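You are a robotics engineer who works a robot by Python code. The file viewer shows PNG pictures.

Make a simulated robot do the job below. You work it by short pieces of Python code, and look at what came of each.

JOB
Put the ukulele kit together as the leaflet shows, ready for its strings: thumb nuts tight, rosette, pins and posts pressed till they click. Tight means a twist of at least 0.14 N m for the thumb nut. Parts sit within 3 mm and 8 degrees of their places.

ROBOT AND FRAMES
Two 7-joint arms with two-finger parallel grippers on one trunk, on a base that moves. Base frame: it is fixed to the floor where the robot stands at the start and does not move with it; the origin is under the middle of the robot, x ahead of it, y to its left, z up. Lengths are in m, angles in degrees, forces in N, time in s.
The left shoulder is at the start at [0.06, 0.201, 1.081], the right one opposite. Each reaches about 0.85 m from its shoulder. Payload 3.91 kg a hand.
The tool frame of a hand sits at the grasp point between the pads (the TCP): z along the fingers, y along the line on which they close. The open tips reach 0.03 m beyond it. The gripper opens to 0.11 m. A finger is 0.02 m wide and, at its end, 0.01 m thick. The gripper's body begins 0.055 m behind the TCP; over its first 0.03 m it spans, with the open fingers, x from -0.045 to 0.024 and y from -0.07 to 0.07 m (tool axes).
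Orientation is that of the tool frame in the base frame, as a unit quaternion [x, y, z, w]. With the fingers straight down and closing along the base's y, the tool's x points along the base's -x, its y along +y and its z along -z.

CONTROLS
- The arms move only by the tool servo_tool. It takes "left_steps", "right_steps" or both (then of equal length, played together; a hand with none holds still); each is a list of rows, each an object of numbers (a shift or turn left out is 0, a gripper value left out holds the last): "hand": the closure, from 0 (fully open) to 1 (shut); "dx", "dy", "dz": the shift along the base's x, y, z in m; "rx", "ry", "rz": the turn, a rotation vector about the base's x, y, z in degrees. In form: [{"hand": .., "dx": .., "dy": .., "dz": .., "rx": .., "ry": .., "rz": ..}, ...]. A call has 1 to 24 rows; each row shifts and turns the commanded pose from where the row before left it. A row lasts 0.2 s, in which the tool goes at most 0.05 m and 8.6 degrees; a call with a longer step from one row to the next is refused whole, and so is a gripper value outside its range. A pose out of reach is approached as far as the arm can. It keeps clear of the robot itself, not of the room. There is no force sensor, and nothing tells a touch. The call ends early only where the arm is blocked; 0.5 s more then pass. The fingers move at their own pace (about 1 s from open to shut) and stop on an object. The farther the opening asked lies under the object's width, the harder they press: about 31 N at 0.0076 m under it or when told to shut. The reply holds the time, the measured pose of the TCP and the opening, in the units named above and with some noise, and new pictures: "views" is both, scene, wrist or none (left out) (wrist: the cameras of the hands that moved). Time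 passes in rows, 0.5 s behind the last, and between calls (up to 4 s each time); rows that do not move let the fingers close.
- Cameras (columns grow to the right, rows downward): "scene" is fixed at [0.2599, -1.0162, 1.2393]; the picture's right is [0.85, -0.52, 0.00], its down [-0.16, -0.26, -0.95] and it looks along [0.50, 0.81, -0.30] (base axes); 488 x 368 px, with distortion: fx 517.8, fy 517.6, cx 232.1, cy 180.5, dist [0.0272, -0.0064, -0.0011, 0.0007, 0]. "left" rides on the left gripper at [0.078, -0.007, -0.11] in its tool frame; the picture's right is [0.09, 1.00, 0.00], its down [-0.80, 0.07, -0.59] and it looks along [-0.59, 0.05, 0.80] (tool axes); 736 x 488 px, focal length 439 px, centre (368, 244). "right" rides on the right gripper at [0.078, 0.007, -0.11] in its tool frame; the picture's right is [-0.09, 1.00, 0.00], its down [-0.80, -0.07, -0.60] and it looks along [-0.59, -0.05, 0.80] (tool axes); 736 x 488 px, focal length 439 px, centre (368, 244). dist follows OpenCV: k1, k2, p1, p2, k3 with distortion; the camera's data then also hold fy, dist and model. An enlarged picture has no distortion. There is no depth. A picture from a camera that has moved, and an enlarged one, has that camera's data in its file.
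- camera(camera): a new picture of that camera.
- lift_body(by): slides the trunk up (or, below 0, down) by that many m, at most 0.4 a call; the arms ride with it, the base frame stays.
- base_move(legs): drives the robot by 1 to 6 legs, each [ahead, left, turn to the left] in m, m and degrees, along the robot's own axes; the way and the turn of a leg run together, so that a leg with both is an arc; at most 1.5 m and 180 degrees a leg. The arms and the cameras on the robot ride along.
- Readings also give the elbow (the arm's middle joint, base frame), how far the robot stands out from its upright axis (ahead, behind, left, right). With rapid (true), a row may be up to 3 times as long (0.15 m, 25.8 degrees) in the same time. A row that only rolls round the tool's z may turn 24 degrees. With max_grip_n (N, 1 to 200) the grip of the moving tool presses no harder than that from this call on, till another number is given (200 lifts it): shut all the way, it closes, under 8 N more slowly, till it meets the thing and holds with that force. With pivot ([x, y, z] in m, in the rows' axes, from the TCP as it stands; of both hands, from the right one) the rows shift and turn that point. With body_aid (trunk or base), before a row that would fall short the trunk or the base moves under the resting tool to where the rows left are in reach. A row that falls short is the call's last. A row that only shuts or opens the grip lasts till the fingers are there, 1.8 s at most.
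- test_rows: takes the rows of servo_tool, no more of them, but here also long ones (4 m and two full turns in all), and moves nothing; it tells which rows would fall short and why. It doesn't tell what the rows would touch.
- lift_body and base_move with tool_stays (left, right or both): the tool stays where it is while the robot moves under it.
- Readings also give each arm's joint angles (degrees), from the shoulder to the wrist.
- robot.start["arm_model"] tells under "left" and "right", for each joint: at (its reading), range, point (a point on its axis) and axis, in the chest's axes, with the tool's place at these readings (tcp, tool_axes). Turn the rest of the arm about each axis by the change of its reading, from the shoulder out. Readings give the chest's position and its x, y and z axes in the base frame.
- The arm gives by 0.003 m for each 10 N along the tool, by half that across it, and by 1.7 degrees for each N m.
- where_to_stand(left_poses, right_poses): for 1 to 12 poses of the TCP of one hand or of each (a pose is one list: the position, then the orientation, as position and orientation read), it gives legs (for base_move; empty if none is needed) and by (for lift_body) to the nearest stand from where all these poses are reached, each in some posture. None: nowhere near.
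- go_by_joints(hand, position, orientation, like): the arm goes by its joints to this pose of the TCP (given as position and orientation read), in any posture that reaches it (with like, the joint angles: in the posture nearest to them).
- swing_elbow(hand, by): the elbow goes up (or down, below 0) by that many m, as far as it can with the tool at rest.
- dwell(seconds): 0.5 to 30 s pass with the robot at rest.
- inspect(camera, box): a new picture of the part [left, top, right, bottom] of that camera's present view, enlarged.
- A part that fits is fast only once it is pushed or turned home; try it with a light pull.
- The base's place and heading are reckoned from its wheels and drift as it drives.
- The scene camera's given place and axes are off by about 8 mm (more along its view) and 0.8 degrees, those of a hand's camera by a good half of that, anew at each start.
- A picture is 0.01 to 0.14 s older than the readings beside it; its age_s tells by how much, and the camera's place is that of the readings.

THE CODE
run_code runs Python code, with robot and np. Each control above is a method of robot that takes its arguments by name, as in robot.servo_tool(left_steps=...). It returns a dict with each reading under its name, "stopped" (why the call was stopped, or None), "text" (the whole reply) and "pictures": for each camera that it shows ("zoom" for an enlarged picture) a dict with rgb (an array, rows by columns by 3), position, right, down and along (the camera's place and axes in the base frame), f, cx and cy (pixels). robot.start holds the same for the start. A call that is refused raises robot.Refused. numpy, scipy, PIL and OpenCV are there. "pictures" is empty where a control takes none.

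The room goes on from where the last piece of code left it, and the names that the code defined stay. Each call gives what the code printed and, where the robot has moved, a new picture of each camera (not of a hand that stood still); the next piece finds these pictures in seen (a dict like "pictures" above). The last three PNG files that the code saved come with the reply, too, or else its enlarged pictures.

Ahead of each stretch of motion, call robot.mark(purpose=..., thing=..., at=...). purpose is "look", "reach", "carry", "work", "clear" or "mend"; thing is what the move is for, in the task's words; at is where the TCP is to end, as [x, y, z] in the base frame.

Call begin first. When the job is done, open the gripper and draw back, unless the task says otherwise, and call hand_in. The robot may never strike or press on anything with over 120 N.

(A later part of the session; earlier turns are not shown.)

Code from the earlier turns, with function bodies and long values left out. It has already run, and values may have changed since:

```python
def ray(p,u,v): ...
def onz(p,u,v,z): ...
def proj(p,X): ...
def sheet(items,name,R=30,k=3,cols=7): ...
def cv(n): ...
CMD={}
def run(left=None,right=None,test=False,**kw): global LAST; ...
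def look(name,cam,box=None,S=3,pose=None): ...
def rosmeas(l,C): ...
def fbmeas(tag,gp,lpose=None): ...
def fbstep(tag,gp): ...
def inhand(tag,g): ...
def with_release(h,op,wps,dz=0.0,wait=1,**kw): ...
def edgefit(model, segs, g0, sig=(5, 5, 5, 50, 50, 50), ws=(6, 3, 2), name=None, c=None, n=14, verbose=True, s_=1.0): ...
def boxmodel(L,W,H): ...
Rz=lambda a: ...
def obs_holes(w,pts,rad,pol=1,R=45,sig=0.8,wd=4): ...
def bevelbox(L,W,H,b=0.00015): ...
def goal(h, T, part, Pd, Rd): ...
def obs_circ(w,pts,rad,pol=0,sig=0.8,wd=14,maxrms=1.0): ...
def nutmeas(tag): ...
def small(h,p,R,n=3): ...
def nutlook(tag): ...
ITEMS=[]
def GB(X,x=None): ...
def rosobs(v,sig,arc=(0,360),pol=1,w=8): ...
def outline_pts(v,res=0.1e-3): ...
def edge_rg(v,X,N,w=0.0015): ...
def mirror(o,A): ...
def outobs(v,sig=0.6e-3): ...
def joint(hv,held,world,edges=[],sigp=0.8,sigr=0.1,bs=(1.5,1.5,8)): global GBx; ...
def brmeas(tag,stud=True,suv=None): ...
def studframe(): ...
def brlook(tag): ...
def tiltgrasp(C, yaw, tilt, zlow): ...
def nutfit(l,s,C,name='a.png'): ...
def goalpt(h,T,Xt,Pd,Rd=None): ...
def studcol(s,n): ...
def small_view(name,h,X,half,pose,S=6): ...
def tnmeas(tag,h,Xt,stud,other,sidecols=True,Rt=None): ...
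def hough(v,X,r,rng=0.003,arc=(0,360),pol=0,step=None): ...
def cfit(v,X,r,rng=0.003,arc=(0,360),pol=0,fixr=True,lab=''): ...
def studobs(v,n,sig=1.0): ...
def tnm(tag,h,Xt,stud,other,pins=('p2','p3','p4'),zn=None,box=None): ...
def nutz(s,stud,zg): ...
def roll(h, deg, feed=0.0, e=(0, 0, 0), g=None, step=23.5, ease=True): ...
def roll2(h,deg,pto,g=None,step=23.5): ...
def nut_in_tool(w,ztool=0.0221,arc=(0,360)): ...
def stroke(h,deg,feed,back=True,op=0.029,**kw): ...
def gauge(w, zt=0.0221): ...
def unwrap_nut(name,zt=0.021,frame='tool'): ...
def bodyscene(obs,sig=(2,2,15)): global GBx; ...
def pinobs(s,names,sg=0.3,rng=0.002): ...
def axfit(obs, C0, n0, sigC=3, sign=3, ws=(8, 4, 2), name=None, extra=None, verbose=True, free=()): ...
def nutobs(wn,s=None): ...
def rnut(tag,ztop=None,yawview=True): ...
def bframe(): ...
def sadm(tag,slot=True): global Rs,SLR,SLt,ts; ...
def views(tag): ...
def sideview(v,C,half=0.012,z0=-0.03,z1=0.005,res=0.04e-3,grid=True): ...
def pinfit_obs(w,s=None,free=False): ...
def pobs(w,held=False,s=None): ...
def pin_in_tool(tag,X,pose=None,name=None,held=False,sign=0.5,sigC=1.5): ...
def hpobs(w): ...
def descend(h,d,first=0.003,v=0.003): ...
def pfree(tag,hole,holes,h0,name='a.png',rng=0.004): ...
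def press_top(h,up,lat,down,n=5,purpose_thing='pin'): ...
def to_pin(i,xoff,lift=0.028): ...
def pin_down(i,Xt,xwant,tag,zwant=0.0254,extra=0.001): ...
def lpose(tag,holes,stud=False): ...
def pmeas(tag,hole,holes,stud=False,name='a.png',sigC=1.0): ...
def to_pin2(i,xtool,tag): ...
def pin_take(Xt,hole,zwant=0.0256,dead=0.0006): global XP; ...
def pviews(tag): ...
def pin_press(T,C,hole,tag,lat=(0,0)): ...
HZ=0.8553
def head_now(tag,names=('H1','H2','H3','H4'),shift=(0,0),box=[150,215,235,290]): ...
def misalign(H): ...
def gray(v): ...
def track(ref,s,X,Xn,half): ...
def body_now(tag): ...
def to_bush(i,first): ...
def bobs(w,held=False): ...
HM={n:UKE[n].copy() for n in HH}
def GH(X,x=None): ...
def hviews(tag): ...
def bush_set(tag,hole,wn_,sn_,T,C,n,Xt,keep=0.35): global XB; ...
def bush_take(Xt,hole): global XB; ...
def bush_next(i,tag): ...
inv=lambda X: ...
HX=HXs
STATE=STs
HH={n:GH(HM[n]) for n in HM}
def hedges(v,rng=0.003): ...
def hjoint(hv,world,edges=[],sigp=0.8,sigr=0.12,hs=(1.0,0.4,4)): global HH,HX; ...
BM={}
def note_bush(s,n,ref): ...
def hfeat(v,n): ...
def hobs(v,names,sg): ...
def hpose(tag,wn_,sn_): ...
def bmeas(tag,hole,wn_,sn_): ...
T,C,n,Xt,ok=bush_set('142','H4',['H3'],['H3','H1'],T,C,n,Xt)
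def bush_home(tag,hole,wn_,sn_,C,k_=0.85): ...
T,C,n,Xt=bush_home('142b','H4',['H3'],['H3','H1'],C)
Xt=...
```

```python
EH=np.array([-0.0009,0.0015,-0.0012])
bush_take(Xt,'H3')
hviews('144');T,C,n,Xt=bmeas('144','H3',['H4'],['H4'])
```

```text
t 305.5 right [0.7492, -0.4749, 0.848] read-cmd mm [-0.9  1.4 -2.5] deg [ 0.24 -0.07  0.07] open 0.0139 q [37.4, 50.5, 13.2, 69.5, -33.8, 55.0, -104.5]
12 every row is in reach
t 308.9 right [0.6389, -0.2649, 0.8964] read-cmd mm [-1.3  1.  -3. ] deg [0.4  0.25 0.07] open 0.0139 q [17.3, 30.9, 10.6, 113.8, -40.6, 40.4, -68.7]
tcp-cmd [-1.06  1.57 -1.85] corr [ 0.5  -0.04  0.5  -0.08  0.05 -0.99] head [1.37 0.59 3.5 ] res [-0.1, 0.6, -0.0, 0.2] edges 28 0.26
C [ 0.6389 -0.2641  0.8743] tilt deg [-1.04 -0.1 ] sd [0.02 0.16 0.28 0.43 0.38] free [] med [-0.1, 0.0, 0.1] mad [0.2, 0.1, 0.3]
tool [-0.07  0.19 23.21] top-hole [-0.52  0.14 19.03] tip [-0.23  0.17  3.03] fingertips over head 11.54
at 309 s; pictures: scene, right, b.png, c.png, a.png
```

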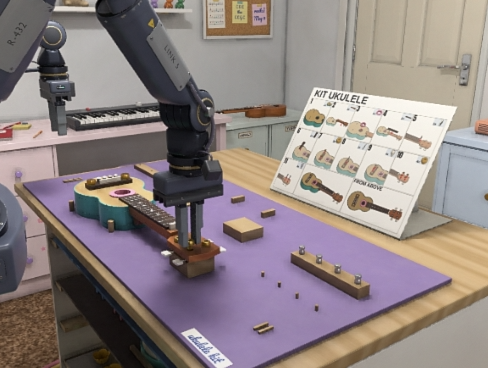

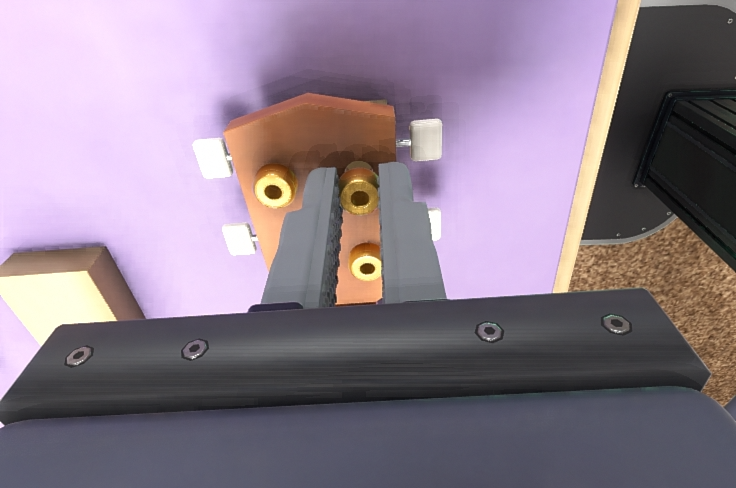

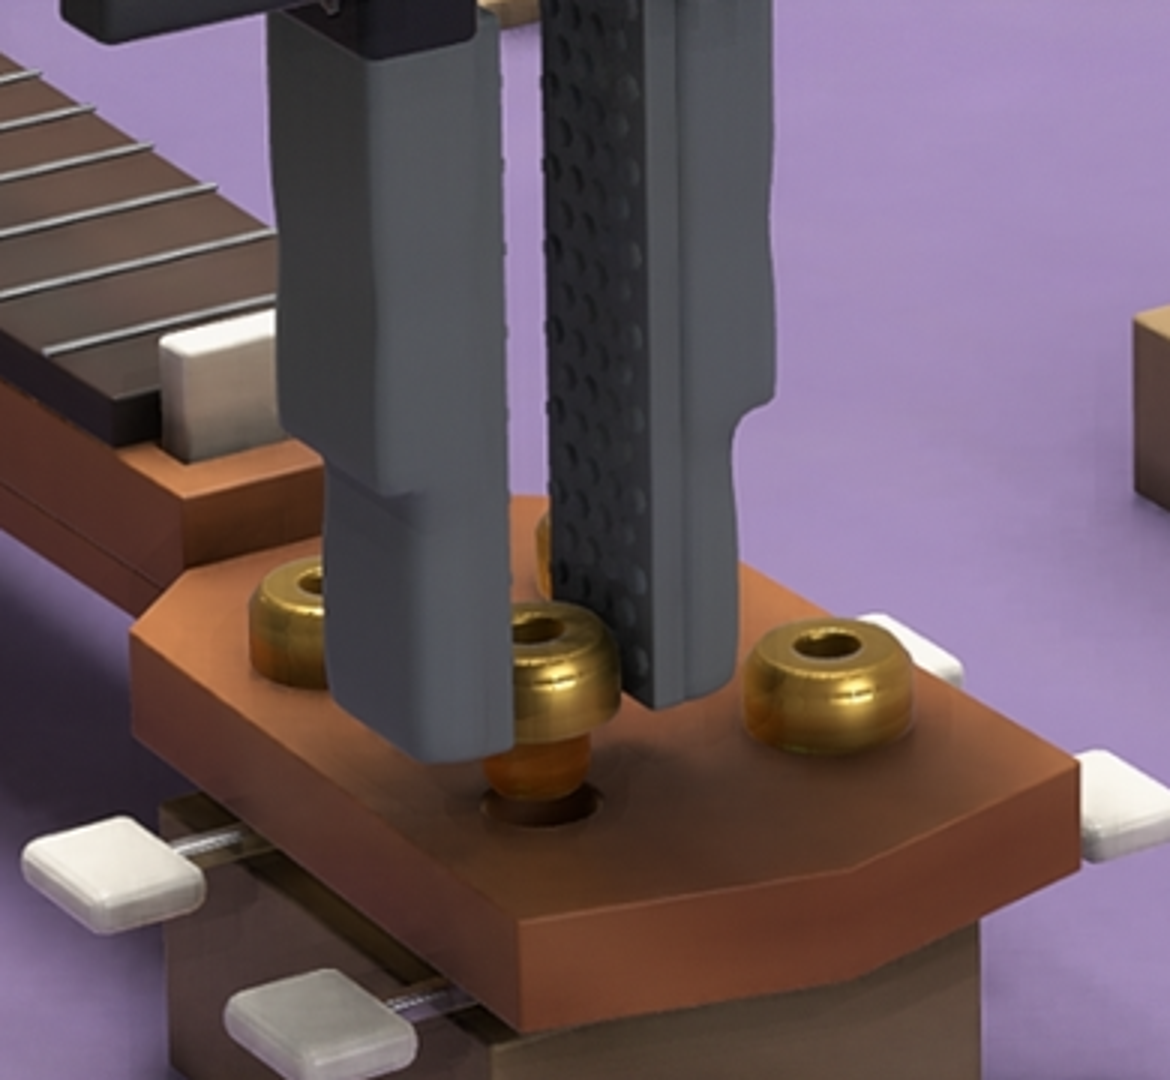

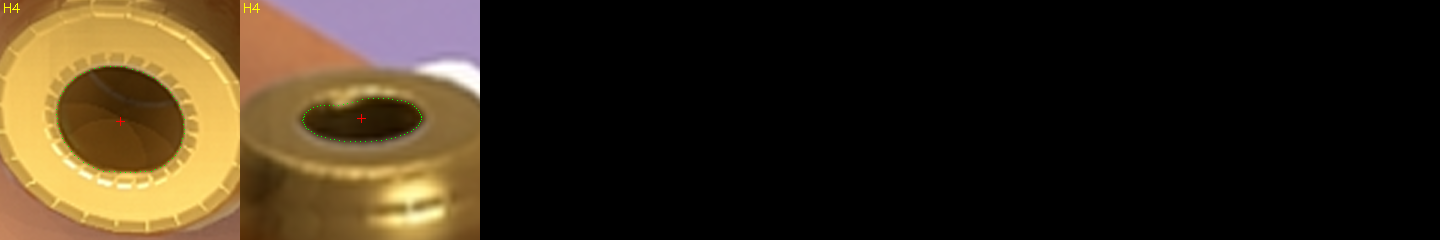

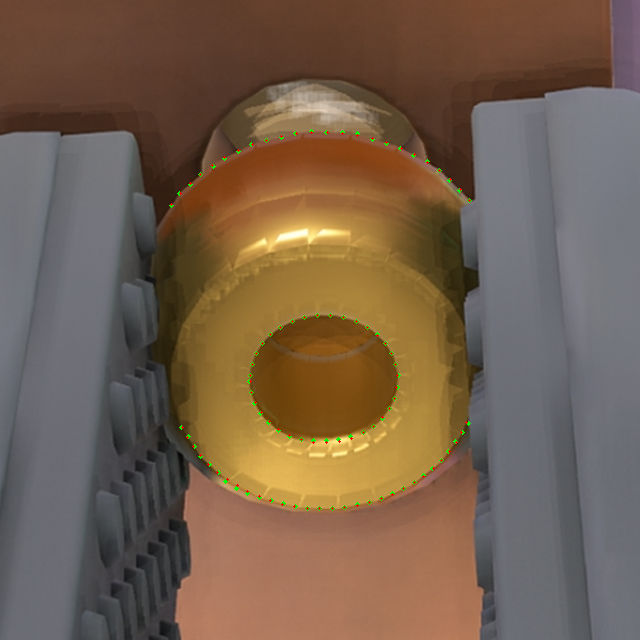

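```python
T,C,n,Xt,ok=bush_set('145','H3',['H4'],['H4'],T,C,n,Xt)
s=cv(look('S146','scene',[280,235,380,310],6));m3=cv('m3')
f=lambda u,v_:(500+u/2-0.25,v_/2-0.25)
a=onz(m3,*f(626,330),0.8088);b=onz(m3,*f(1423,774),0.8088);c_=onz(m3,*f(1565,716),0.8088);print(a,b,c_)
def on_vertical(v,uv,P):
    o,d=ray(v,*uv);t=np.dot((P-o)[:2],d[:2])/np.dot(d[:2],d[:2]);return o+t*d
print('rack top',on_vertical(m3,f(1433,644),b)[2],on_vertical(m3,f(631,216),a)[2])
dirn=(a-b)/np.linalg.norm(a-b);nrm=np.array([dirn[1],-dirn[0],0]);mid=(b+c_)/2
PS=[]
for uv in [(763,135),(968,240),(1192,352),(1433,474)]:
    o,d=ray(m3,*f(*uv));t=np.dot(mid-o,nrm)/np.dot(d,nrm);PS.append(o+t*d)
print(np.round(PS,4))
```

```text
move [ 0.13 -0.12 -6.03]
t 309.8 right [0.6389, -0.2657, 0.8948] read-cmd mm [-1.5  0.3  1.4] deg [ 0.08  0.08 -0.01] open 0.0139 q [17.3, 31.3, 10.3, 113.7, -41.1, 40.0, -68.4]
tcp-cmd [-0.85  0.76  1.8 ] corr [-0.24  0.73  0.84  0.14  0.1  -0.43] head [1.3  0.51 5.54] res [-0.1, 0.8, 0.1, 0.1] edges 27 0.27
C [ 0.6393 -0.2652  0.872 ] tilt deg [-1.34  0.11] sd [0.02 0.16 0.28 0.44 0.38] free [] med [-0.0, 0.1, 0.1] mad [0.2, 0.2, 0.3]
tool [-0.04  0.19 23.17] top-hole [-0.09 -0.81 16.68] tip [ 0.28 -0.84  0.69] fingertips over head 9.15
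CHECK
[ 0.8177 -0.3222  0.8088] [ 0.8262 -0.4845  0.8088] [ 0.8539 -0.4835  0.8088]
rack top 0.8283123644225379 0.8281070992596518
[[ 0.8323 -0.3354  0.8433]
 [ 0.8346 -0.38    0.8431]
 [ 0.837  -0.425   0.8434]
 [ 0.8393 -0.4697  0.8434]]
at 310 s; pictures: scene, b.png, c.png, a.png
```

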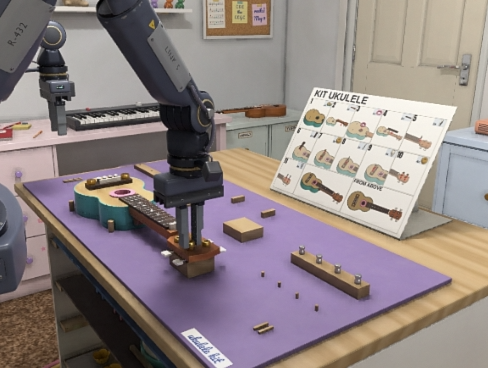

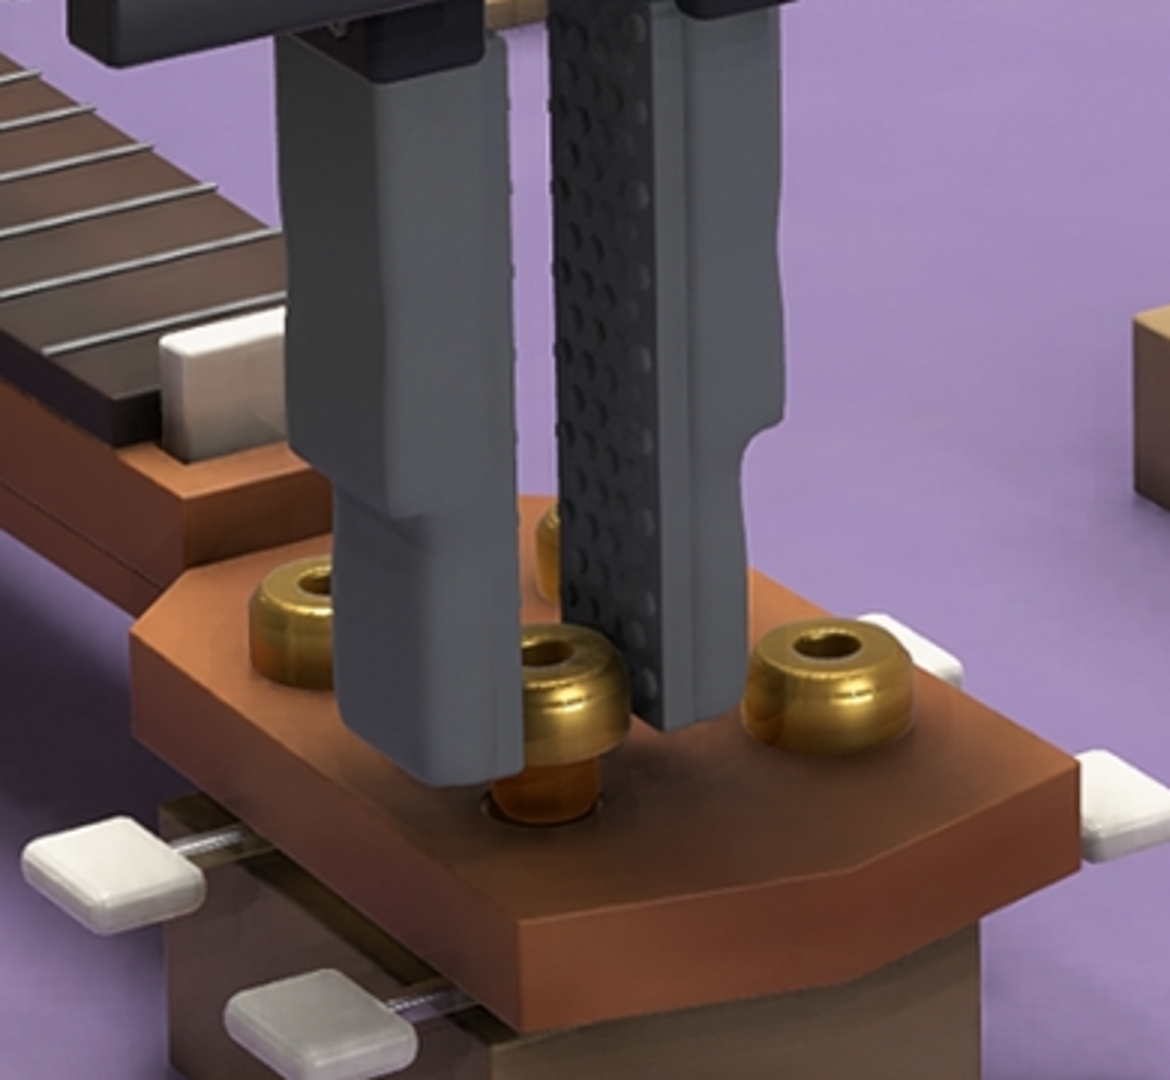

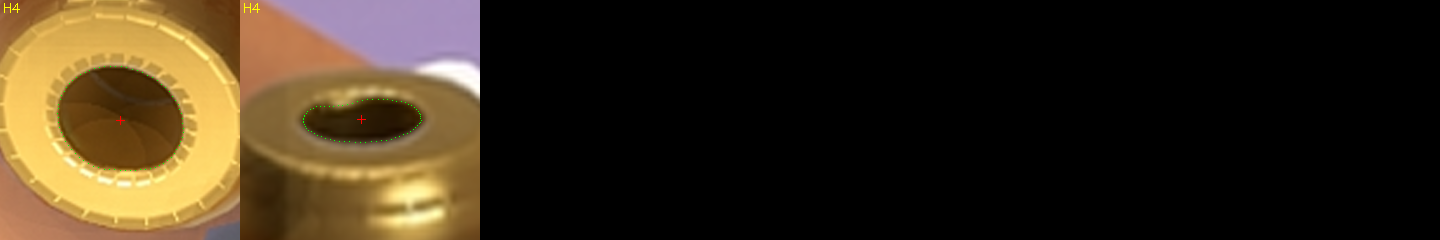

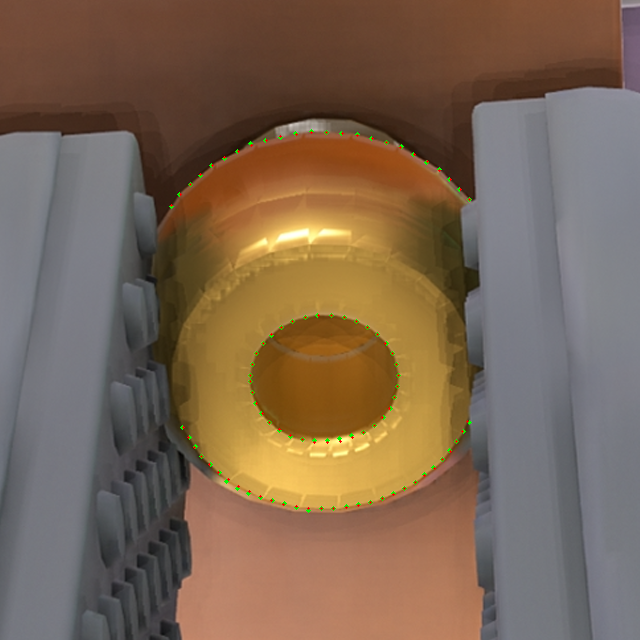

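```python
c=CMD['right'][0].copy();R_=CMD['right'][1];g=c+[-0.0002,0.0006,0.004]
robot.mark(purpose='mend',thing='bushing',at=[float(x) for x in g])
run(right=[(c+[0,0,0.003],R_,1.0),(g,R_,1.0)])
hviews('147');T,C,n,Xt=bmeas('147','H3',['H4'],['H4'])
```

```text
t 310.5 right [0.6394, -0.2657, 0.8964] read-cmd mm [-0.8 -0.3 -1. ] deg [0.48 0.17 0.07] open 0.0139 q [17.3, 31.1, 10.5, 113.6, -40.7, 40.2, -68.7]
tcp-cmd [-0.37  0.48 -1.08] corr [ 0.22  0.47  0.71  0.13 -0.   -0.36] head [1.31 0.52 7.27] res [-0.2, 0.6, 0.0, 0.2] edges 28 0.23
C [ 0.6396 -0.2647  0.8731] tilt deg [-1.03 -0.15] sd [0.02 0.16 0.28 0.44 0.38] free [] med [-0.1, 0.0, 0.0] mad [0.2, 0.1, 0.4]
tool [-0.05  0.18 23.16] top-hole [ 0.11 -0.33 17.82] tip [ 0.4  -0.29  1.82] fingertips over head 10.28
at 311 s; pictures: scene, b.png, c.png, a.png
```

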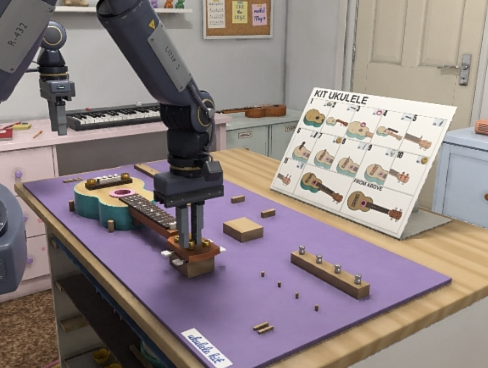

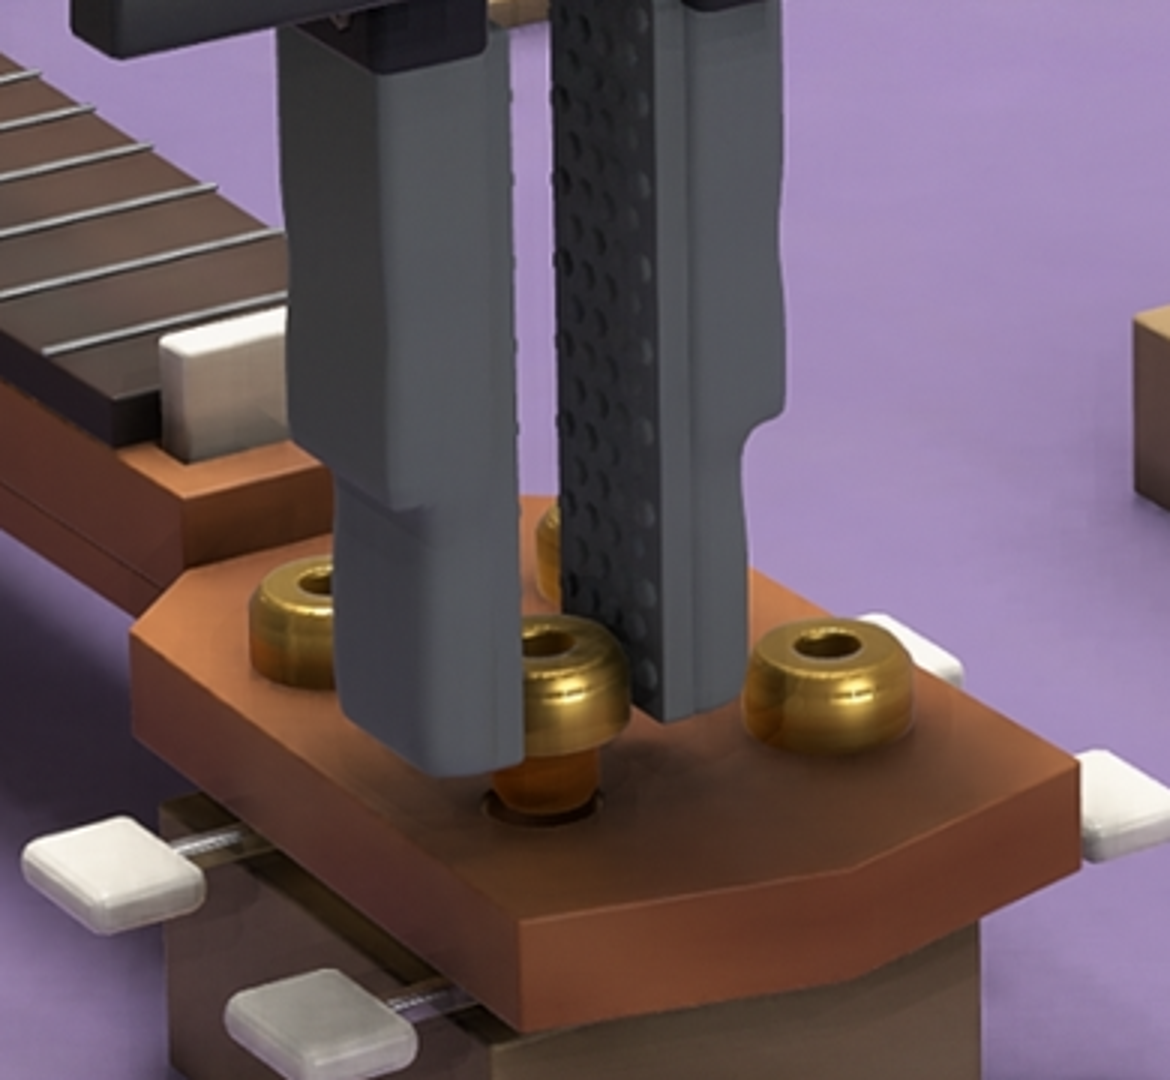

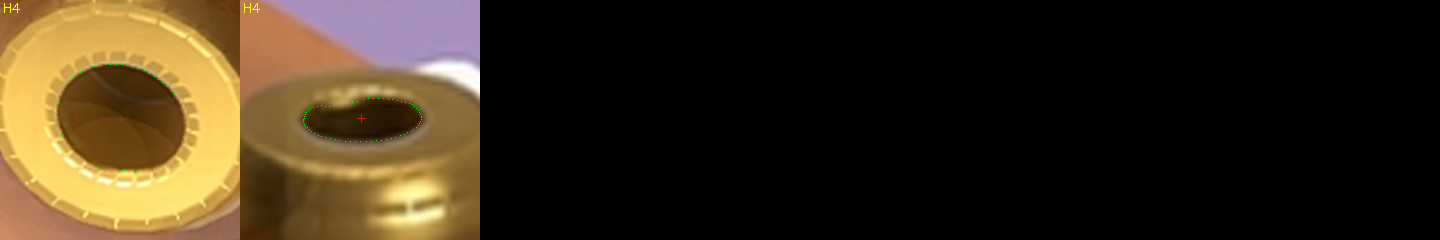

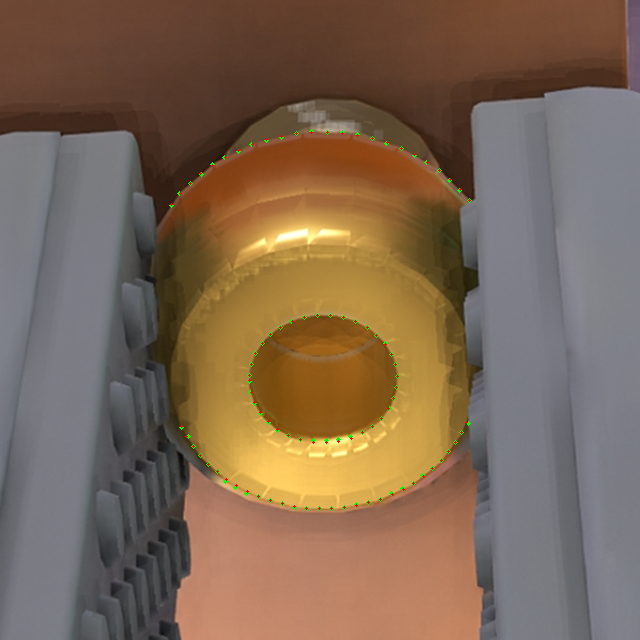

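```python
HX[2]=0.0
for tag in ['145a','147']:
    T=hjoint('R'+tag,hobs(cv('R'+tag),['H4'],0.5)+hobs(cv('S'+tag),['H4'],0.25),hedges(cv('R'+tag)),hs=(0.3,0.2,1));ITEMS.clear()
    wn=cv('R'+tag+'n');s=cv('S'+tag);H=HH['H3']
    Hs,_=axfit([dict(v=s,r=0.0057,h=0,arc=(165,375) if tag=='147' else (160,215),n=30,pol=1)]+([dict(v=wn,r=0.0057,h=0,arc=(225,315),n=20)] if tag=='147' else []),H,[0,0,1],sigC=0.5,sign=0.01,ws=(4,2),extra=lambda C,n:[(C[2]-HZ)*1e5],name='c.png')
    m=cfit(wn,T[0]+T[1]@XB,0.00335,rng=0.003,pol=1);ITEMS.clear()
    C,n=axfit(bobs(wn,True)+[dict(v=s,r=0.00845,h=-0.0079,arc=(270,340),n=12,wt=2),dict(v=s,r=0.00845,h=(-0.007,-0.003),side=1,n=6),dict(v=s,r=0.00695,h=0,arc=(30,90),n=8,wt=2),dict(v=s,r=0.0052,h=(-0.0135,-0.012),side=1,n=5),dict(v=s,r=0.0052,h=(-0.0135,-0.012),side=-1,n=5)],m['C'],[0,0,1],sigC=1,sign=2,name='a.png')
    print(tag,'hole seen-model',((Hs-H)*1000).round(2),'tip-hole',((C-n*0.016-H)*1000).round(2),'tool',(T[1].T@(C-T[0])*1000).round(2))
```

```text
tcp-cmd [-0.58  0.27 -2.32] corr [-0.15  0.84  0.71  0.15  0.45 -1.76] head [1.37 0.55 0.47] res [0.2, 0.7, 0.0, 0.4] edges 28 0.37
C [ 0.6397 -0.2644  0.8553] tilt deg [-0. -0.] sd [0.14 0.32 0.01 0.01 0.01] free [] med [-0.0] mad [0.5]
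C [ 0.6394 -0.2647  0.8712] tilt deg [-1.37  0.25] sd [0.02 0.05 0.08 0.38 0.33] free [] med [-0.2, -0.2, -0.1, -0.4, -0.0, -0.2, 0.2, 0.6] mad [0.4, 0.2, 0.2, 0.5, 0.4, 0.4, 0.2, 0.7]
145a hole seen-model [ 0.34 -0.16  0.  ] tip-hole [ 0.42 -0.54 -0.08] tool [-0.4   0.15 23.82]
tcp-cmd [-0.24  0.63 -1.24] corr [ 0.34  0.63  0.55  0.11  0.38 -1.96] head [1.41 0.59 0.97] res [0.2, 0.5, 0.0, 0.4] edges 28 0.33
C [ 0.6395 -0.2641  0.8553] tilt deg [-0. -0.] sd [0.05 0.03 0.01 0.01 0.01] free [] med [-0.1, -0.0] mad [0.2, 0.3]
C [ 0.6397 -0.264   0.8719] tilt deg [-1.23  0.2 ] sd [0.02 0.06 0.09 0.39 0.34] free [] med [-0.2, -0.5, -0.2, -0.9, -0.0, -0.2, -0.1, 0.5] mad [0.5, 0.5, 0.2, 0.9, 0.6, 0.4, 0.1, 0.5]
147 hole seen-model [ 0.13  0.06 -0.  ] tip-hole [0.64 0.17 0.63] tool [-0.61  0.12 24.19]
at 311 s; pictures: c.png, a.png
```

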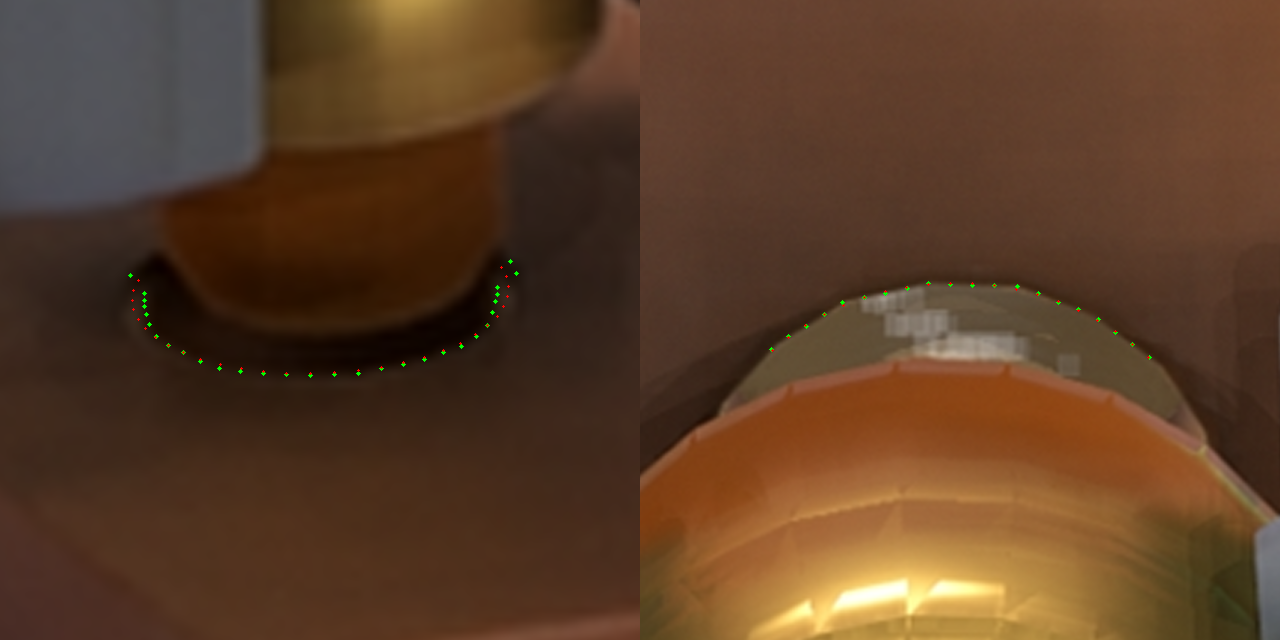

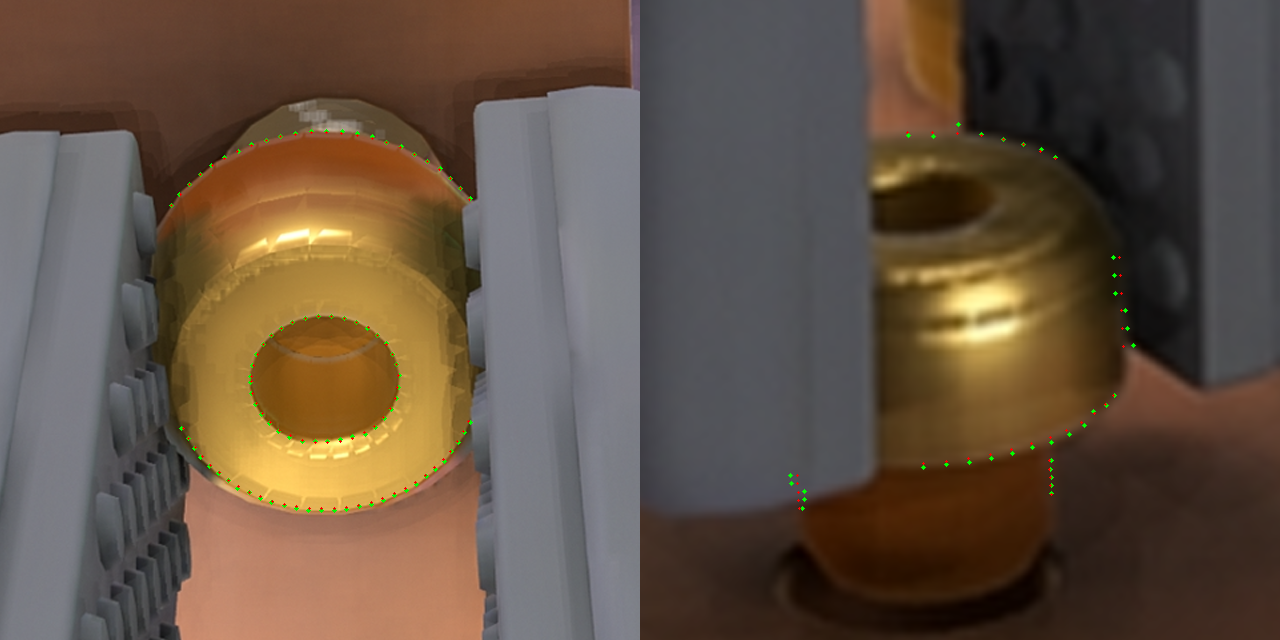

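```python
def bmeas(tag,hole,wn_,sn_):
    T=hjoint('R'+tag,hobs(cv('R'+tag),wn_,0.5)+hobs(cv('S'+tag),sn_,0.25),hedges(cv('R'+tag)),hs=(0.8,0.3,1.5));ITEMS.clear()
    wn=cv('R'+tag+'n');s=cv('S'+tag);m=cfit(wn,T[0]+T[1]@XB,0.00335,rng=0.003,pol=1);ITEMS.clear()
    C,n=axfit(bobs(wn,True),m['C'],[0,0,1],sigC=1,sign=2,verbose=False)
    C,n=axfit(bobs(wn,True)+[dict(v=s,r=0.00845,h=-0.0079,arc=(270,340),n=12,wt=2,sc=0.5),dict(v=s,r=0.00695,h=0,arc=(30,90),n=8,wt=2)],C,n,sigC=1,sign=2,name='a.png');H=HH[hole];Xt=T[1].T@(C-T[0])
    print('tool',(Xt*1000).round(2),'top-hole',((C-H)*1000).round(2),'tip',((C-n*0.016-H)*1000).round(2),'fingertips over head',round((T[0][2]-0.0307-HZ)*1000,2));return T,C,n,Xt
c=CMD['right'][0].copy();R_=CMD['right'][1];d=np.array([-0.0003,0.0,0])
pl=[(c+d+[0,0,-0.0004],R_,1.0),(c+d+[0,0,-0.0015],R_,1.0),(c+d+[0,0,-0.003],R_,1.0)]
robot.mark(purpose='carry',thing='bushing',at=[float(x) for x in pl[-1][0]]);run(right=pl)
hviews('148');T,C,n,Xt=bmeas('148','H3',['H4'],['H4'])
```

```text
t 311.3 right [0.6391, -0.2641, 0.8942] read-cmd mm [-0.8  1.3 -0.2] deg [0.48 0.17 0.07] open 0.0139 q [17.3, 31.2, 10.5, 113.8, -40.9, 39.9, -68.6]
tcp-cmd [-0.67  1.25  0.96] corr [ 0.61 -0.08  0.48 -0.13  0.21 -1.71] head [1.4  0.6  1.84] res [0.1, 0.6, -0.1, 0.1] edges 28 0.27
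C [ 0.639  -0.2634  0.8712] tilt deg [-1.11  0.  ] sd [0.02 0.06 0.09 0.43 0.34] free [] med [-0.2, -0.4, -0.2, -0.8, -0.4] mad [0.5, 0.4, 0.2, 0.8, 0.5]
tool [-0.55  0.12 24.08] top-hole [-0.43  0.8  15.93] tip [-0.12  0.8  -0.06] fingertips over head 9.31
at 311 s; pictures: scene, b.png, a.png
```

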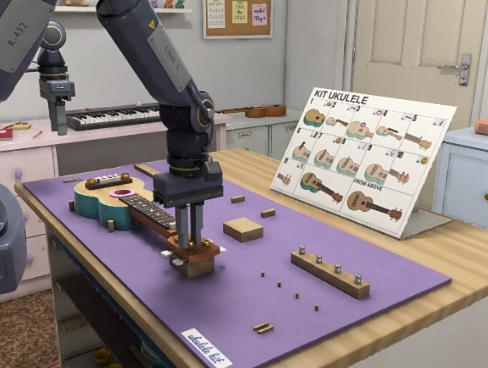

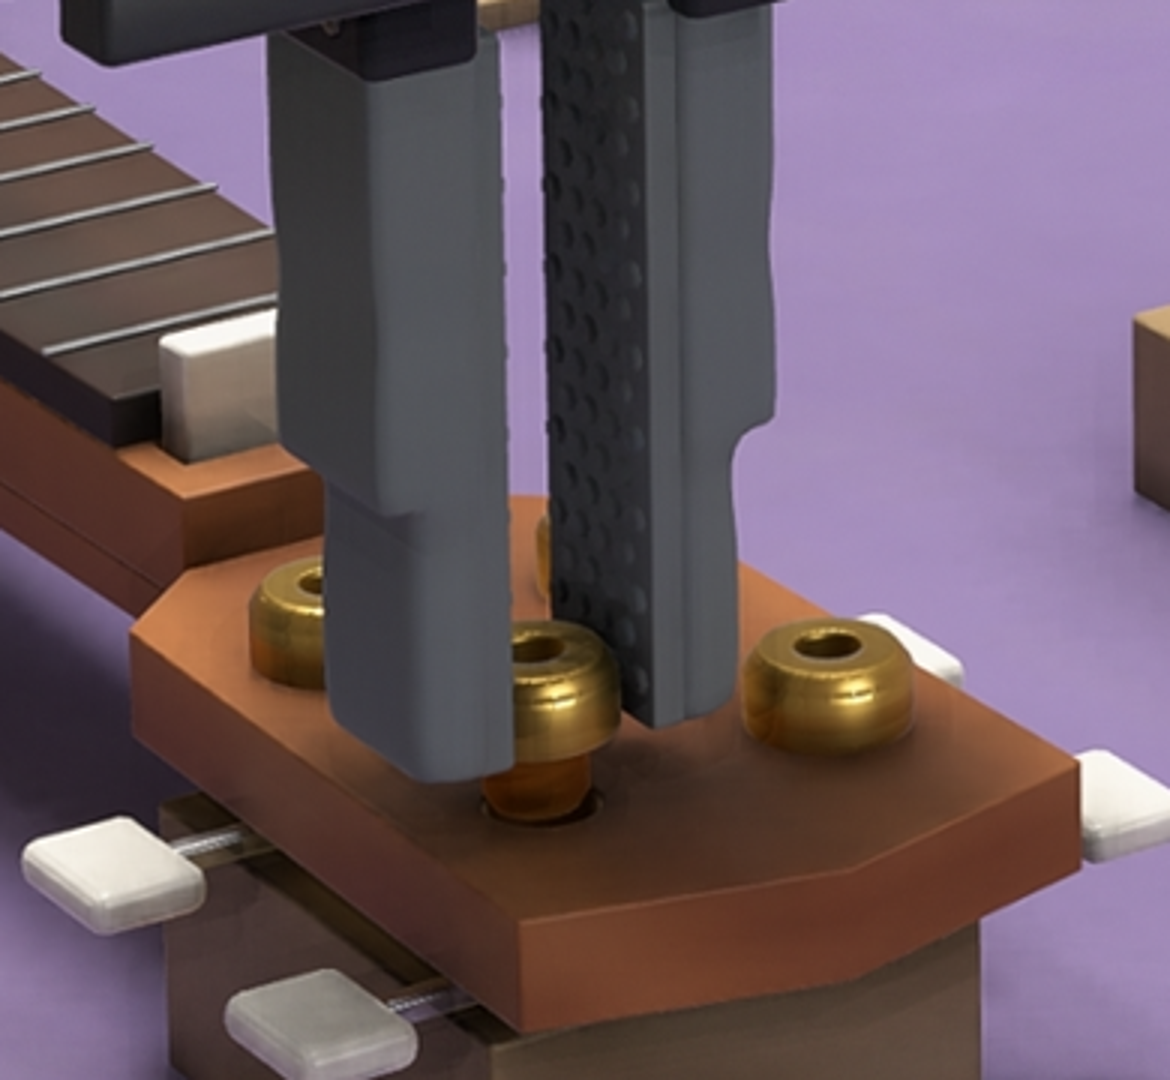

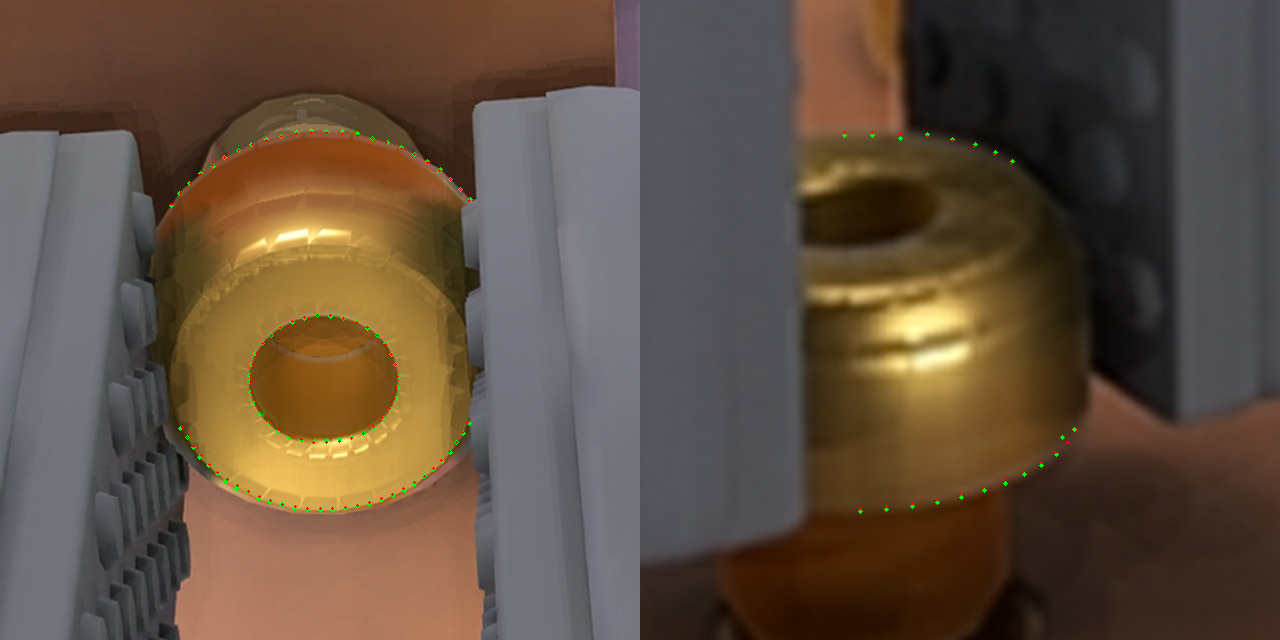

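```python
c=CMD['right'][0].copy();R_=CMD['right'][1]
pl=[(c+np.array(d)*1e-3,R_,1.0) for d in [(0.1,-0.25,1.0),(0.2,-0.55,1.0),(0.3,-0.9,0.8),(0.3,-0.9,-0.3)]]
robot.mark(purpose='mend',thing='bushing',at=[float(x) for x in pl[-1][0]]);run(right=pl)
hviews('149');T,C,n,Xt=bmeas('149','H3',['H4'],['H4'])
```

```text
t 312.2 right [0.6388, -0.2641, 0.8943] read-cmd mm [-1.4  2.2  0.2] deg [0.48 0.17 0.07] open 0.0139 q [17.4, 31.2, 10.5, 113.8, -40.8, 40.0, -68.7]
tcp-cmd [-1.35  2.09  1.41] corr [ 0.46 -0.12  0.58 -0.12  0.02 -0.87] head [1.26 0.54 2.23] res [-0.1, 0.7, -0.1, -0.1] edges 28 0.27
C [ 0.6386 -0.2634  0.8713] tilt deg [-1.07  0.06] sd [0.02 0.06 0.09 0.44 0.35] free [] med [-0.2, -0.5, -0.2, -0.9, -0.3] mad [0.5, 0.5, 0.2, 0.9, 0.5]
tool [-0.61  0.12 24.19] top-hole [-0.69  0.87 15.98] tip [-0.39  0.85 -0.02] fingertips over head 9.47
at 312 s; pictures: scene, b.png, a.png
```

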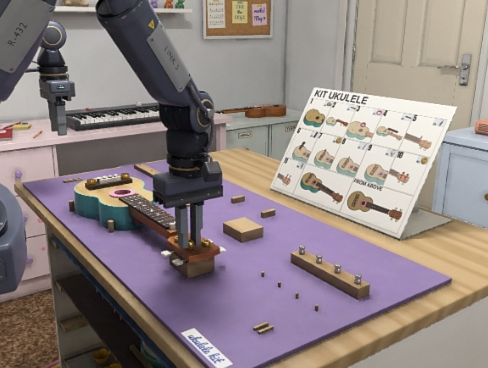

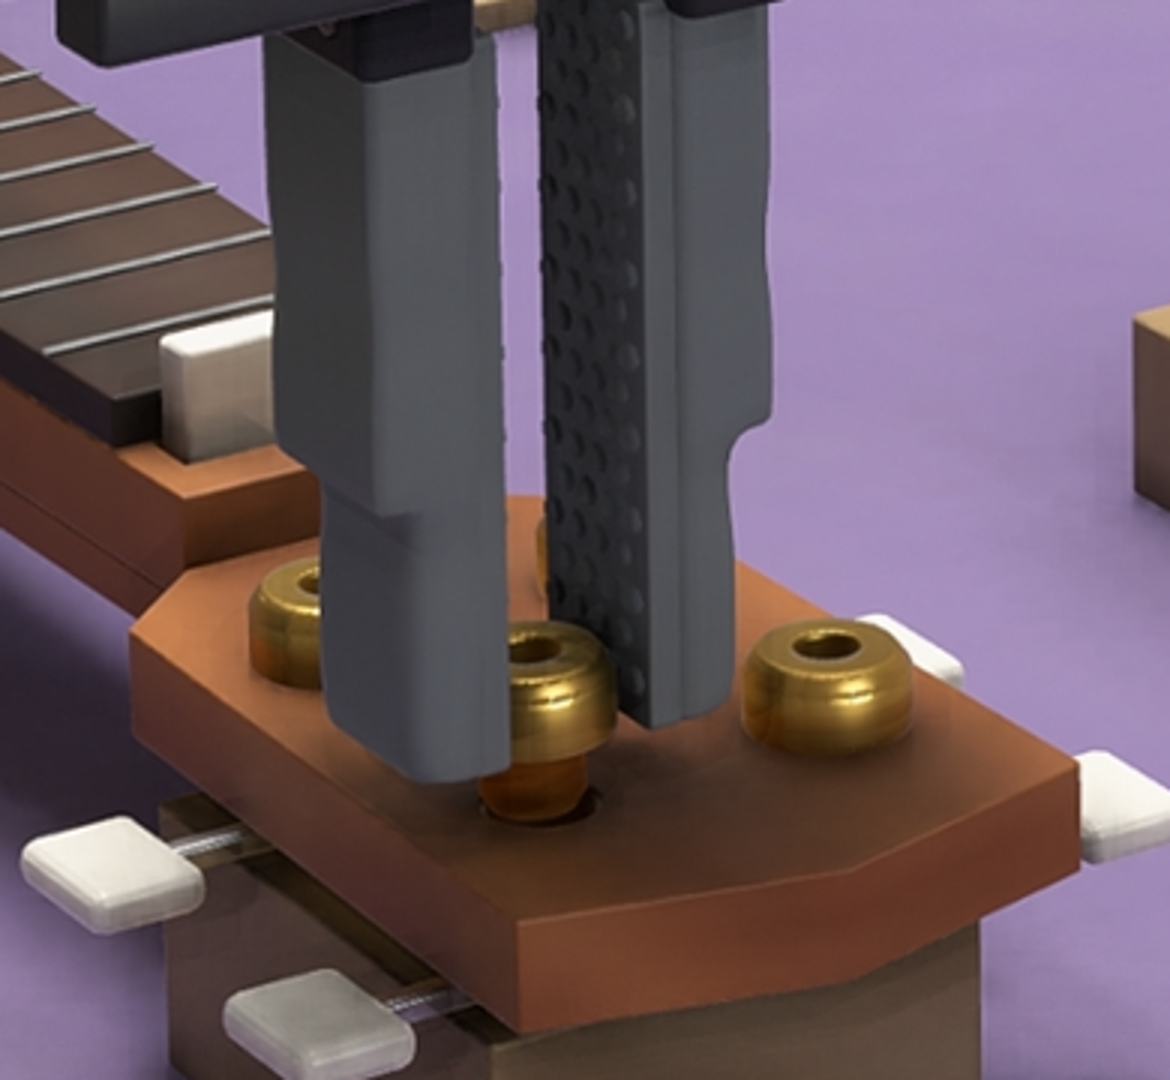

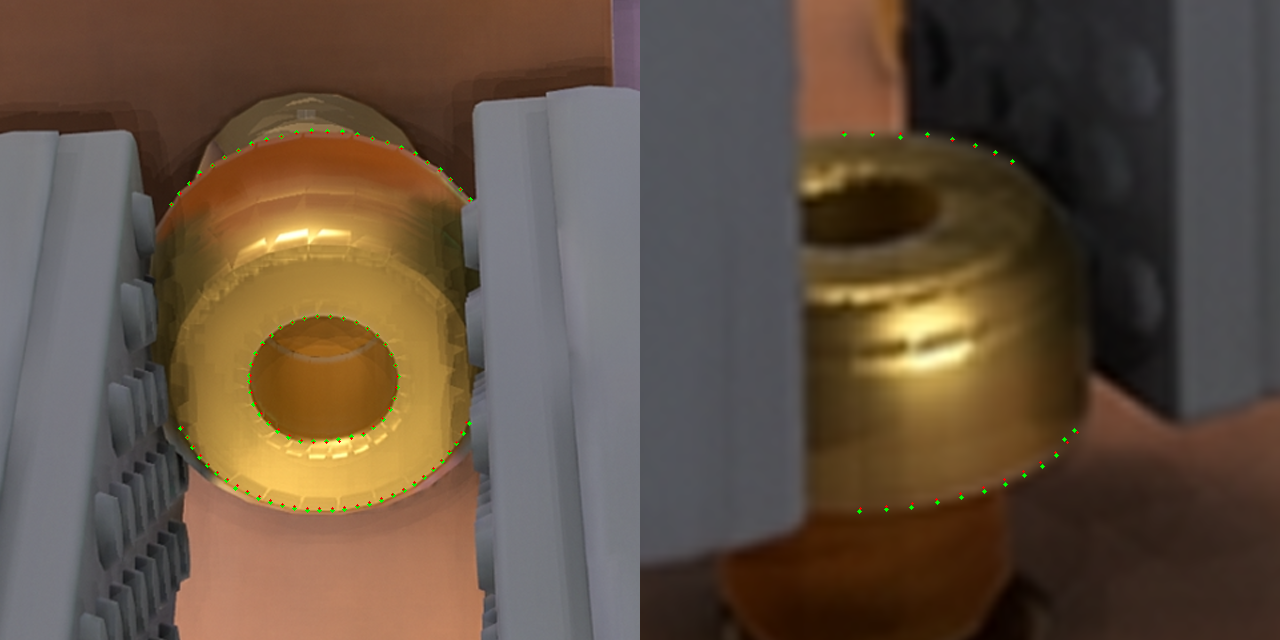

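```python
c=CMD['right'][0].copy();R_=CMD['right'][1]
pl=[(c+np.array(d)*1e-3,R_,1.0) for d in [(0.1,-0.1,1.2),(0.2,-0.2,2.0)]]
run(right=pl)
hviews('150');T,C,n,Xt=bmeas('150','H3',['H4'],['H4'])
```

```text
t 312.7 right [0.639, -0.2643, 0.8943] read-cmd mm [-1.4  2.2 -1.8] deg [0.56 0.26 0.07] open 0.0139 q [17.5, 31.2, 10.6, 113.7, -40.6, 40.1, -68.9]
tcp-cmd [-1.46  2.2  -0.59] corr [ 0.52  0.49  0.74  0.11  0.03 -0.82] head [1.25 0.51 2.69] res [-0.2, 0.6, -0.0, 0.1] edges 28 0.28
C [ 0.6387 -0.2635  0.8713] tilt deg [-1.01  0.04] sd [0.02 0.06 0.09 0.44 0.35] free [] med [-0.2, -0.4, -0.2, -0.9, -0.3] mad [0.5, 0.4, 0.2, 0.9, 0.5]
tool [-0.6   0.12 24.17] top-hole [-0.63  0.82 16.  ] tip [-0.34  0.8  -0.  ] fingertips over head 9.46
at 313 s; pictures: scene, b.png, a.png
```

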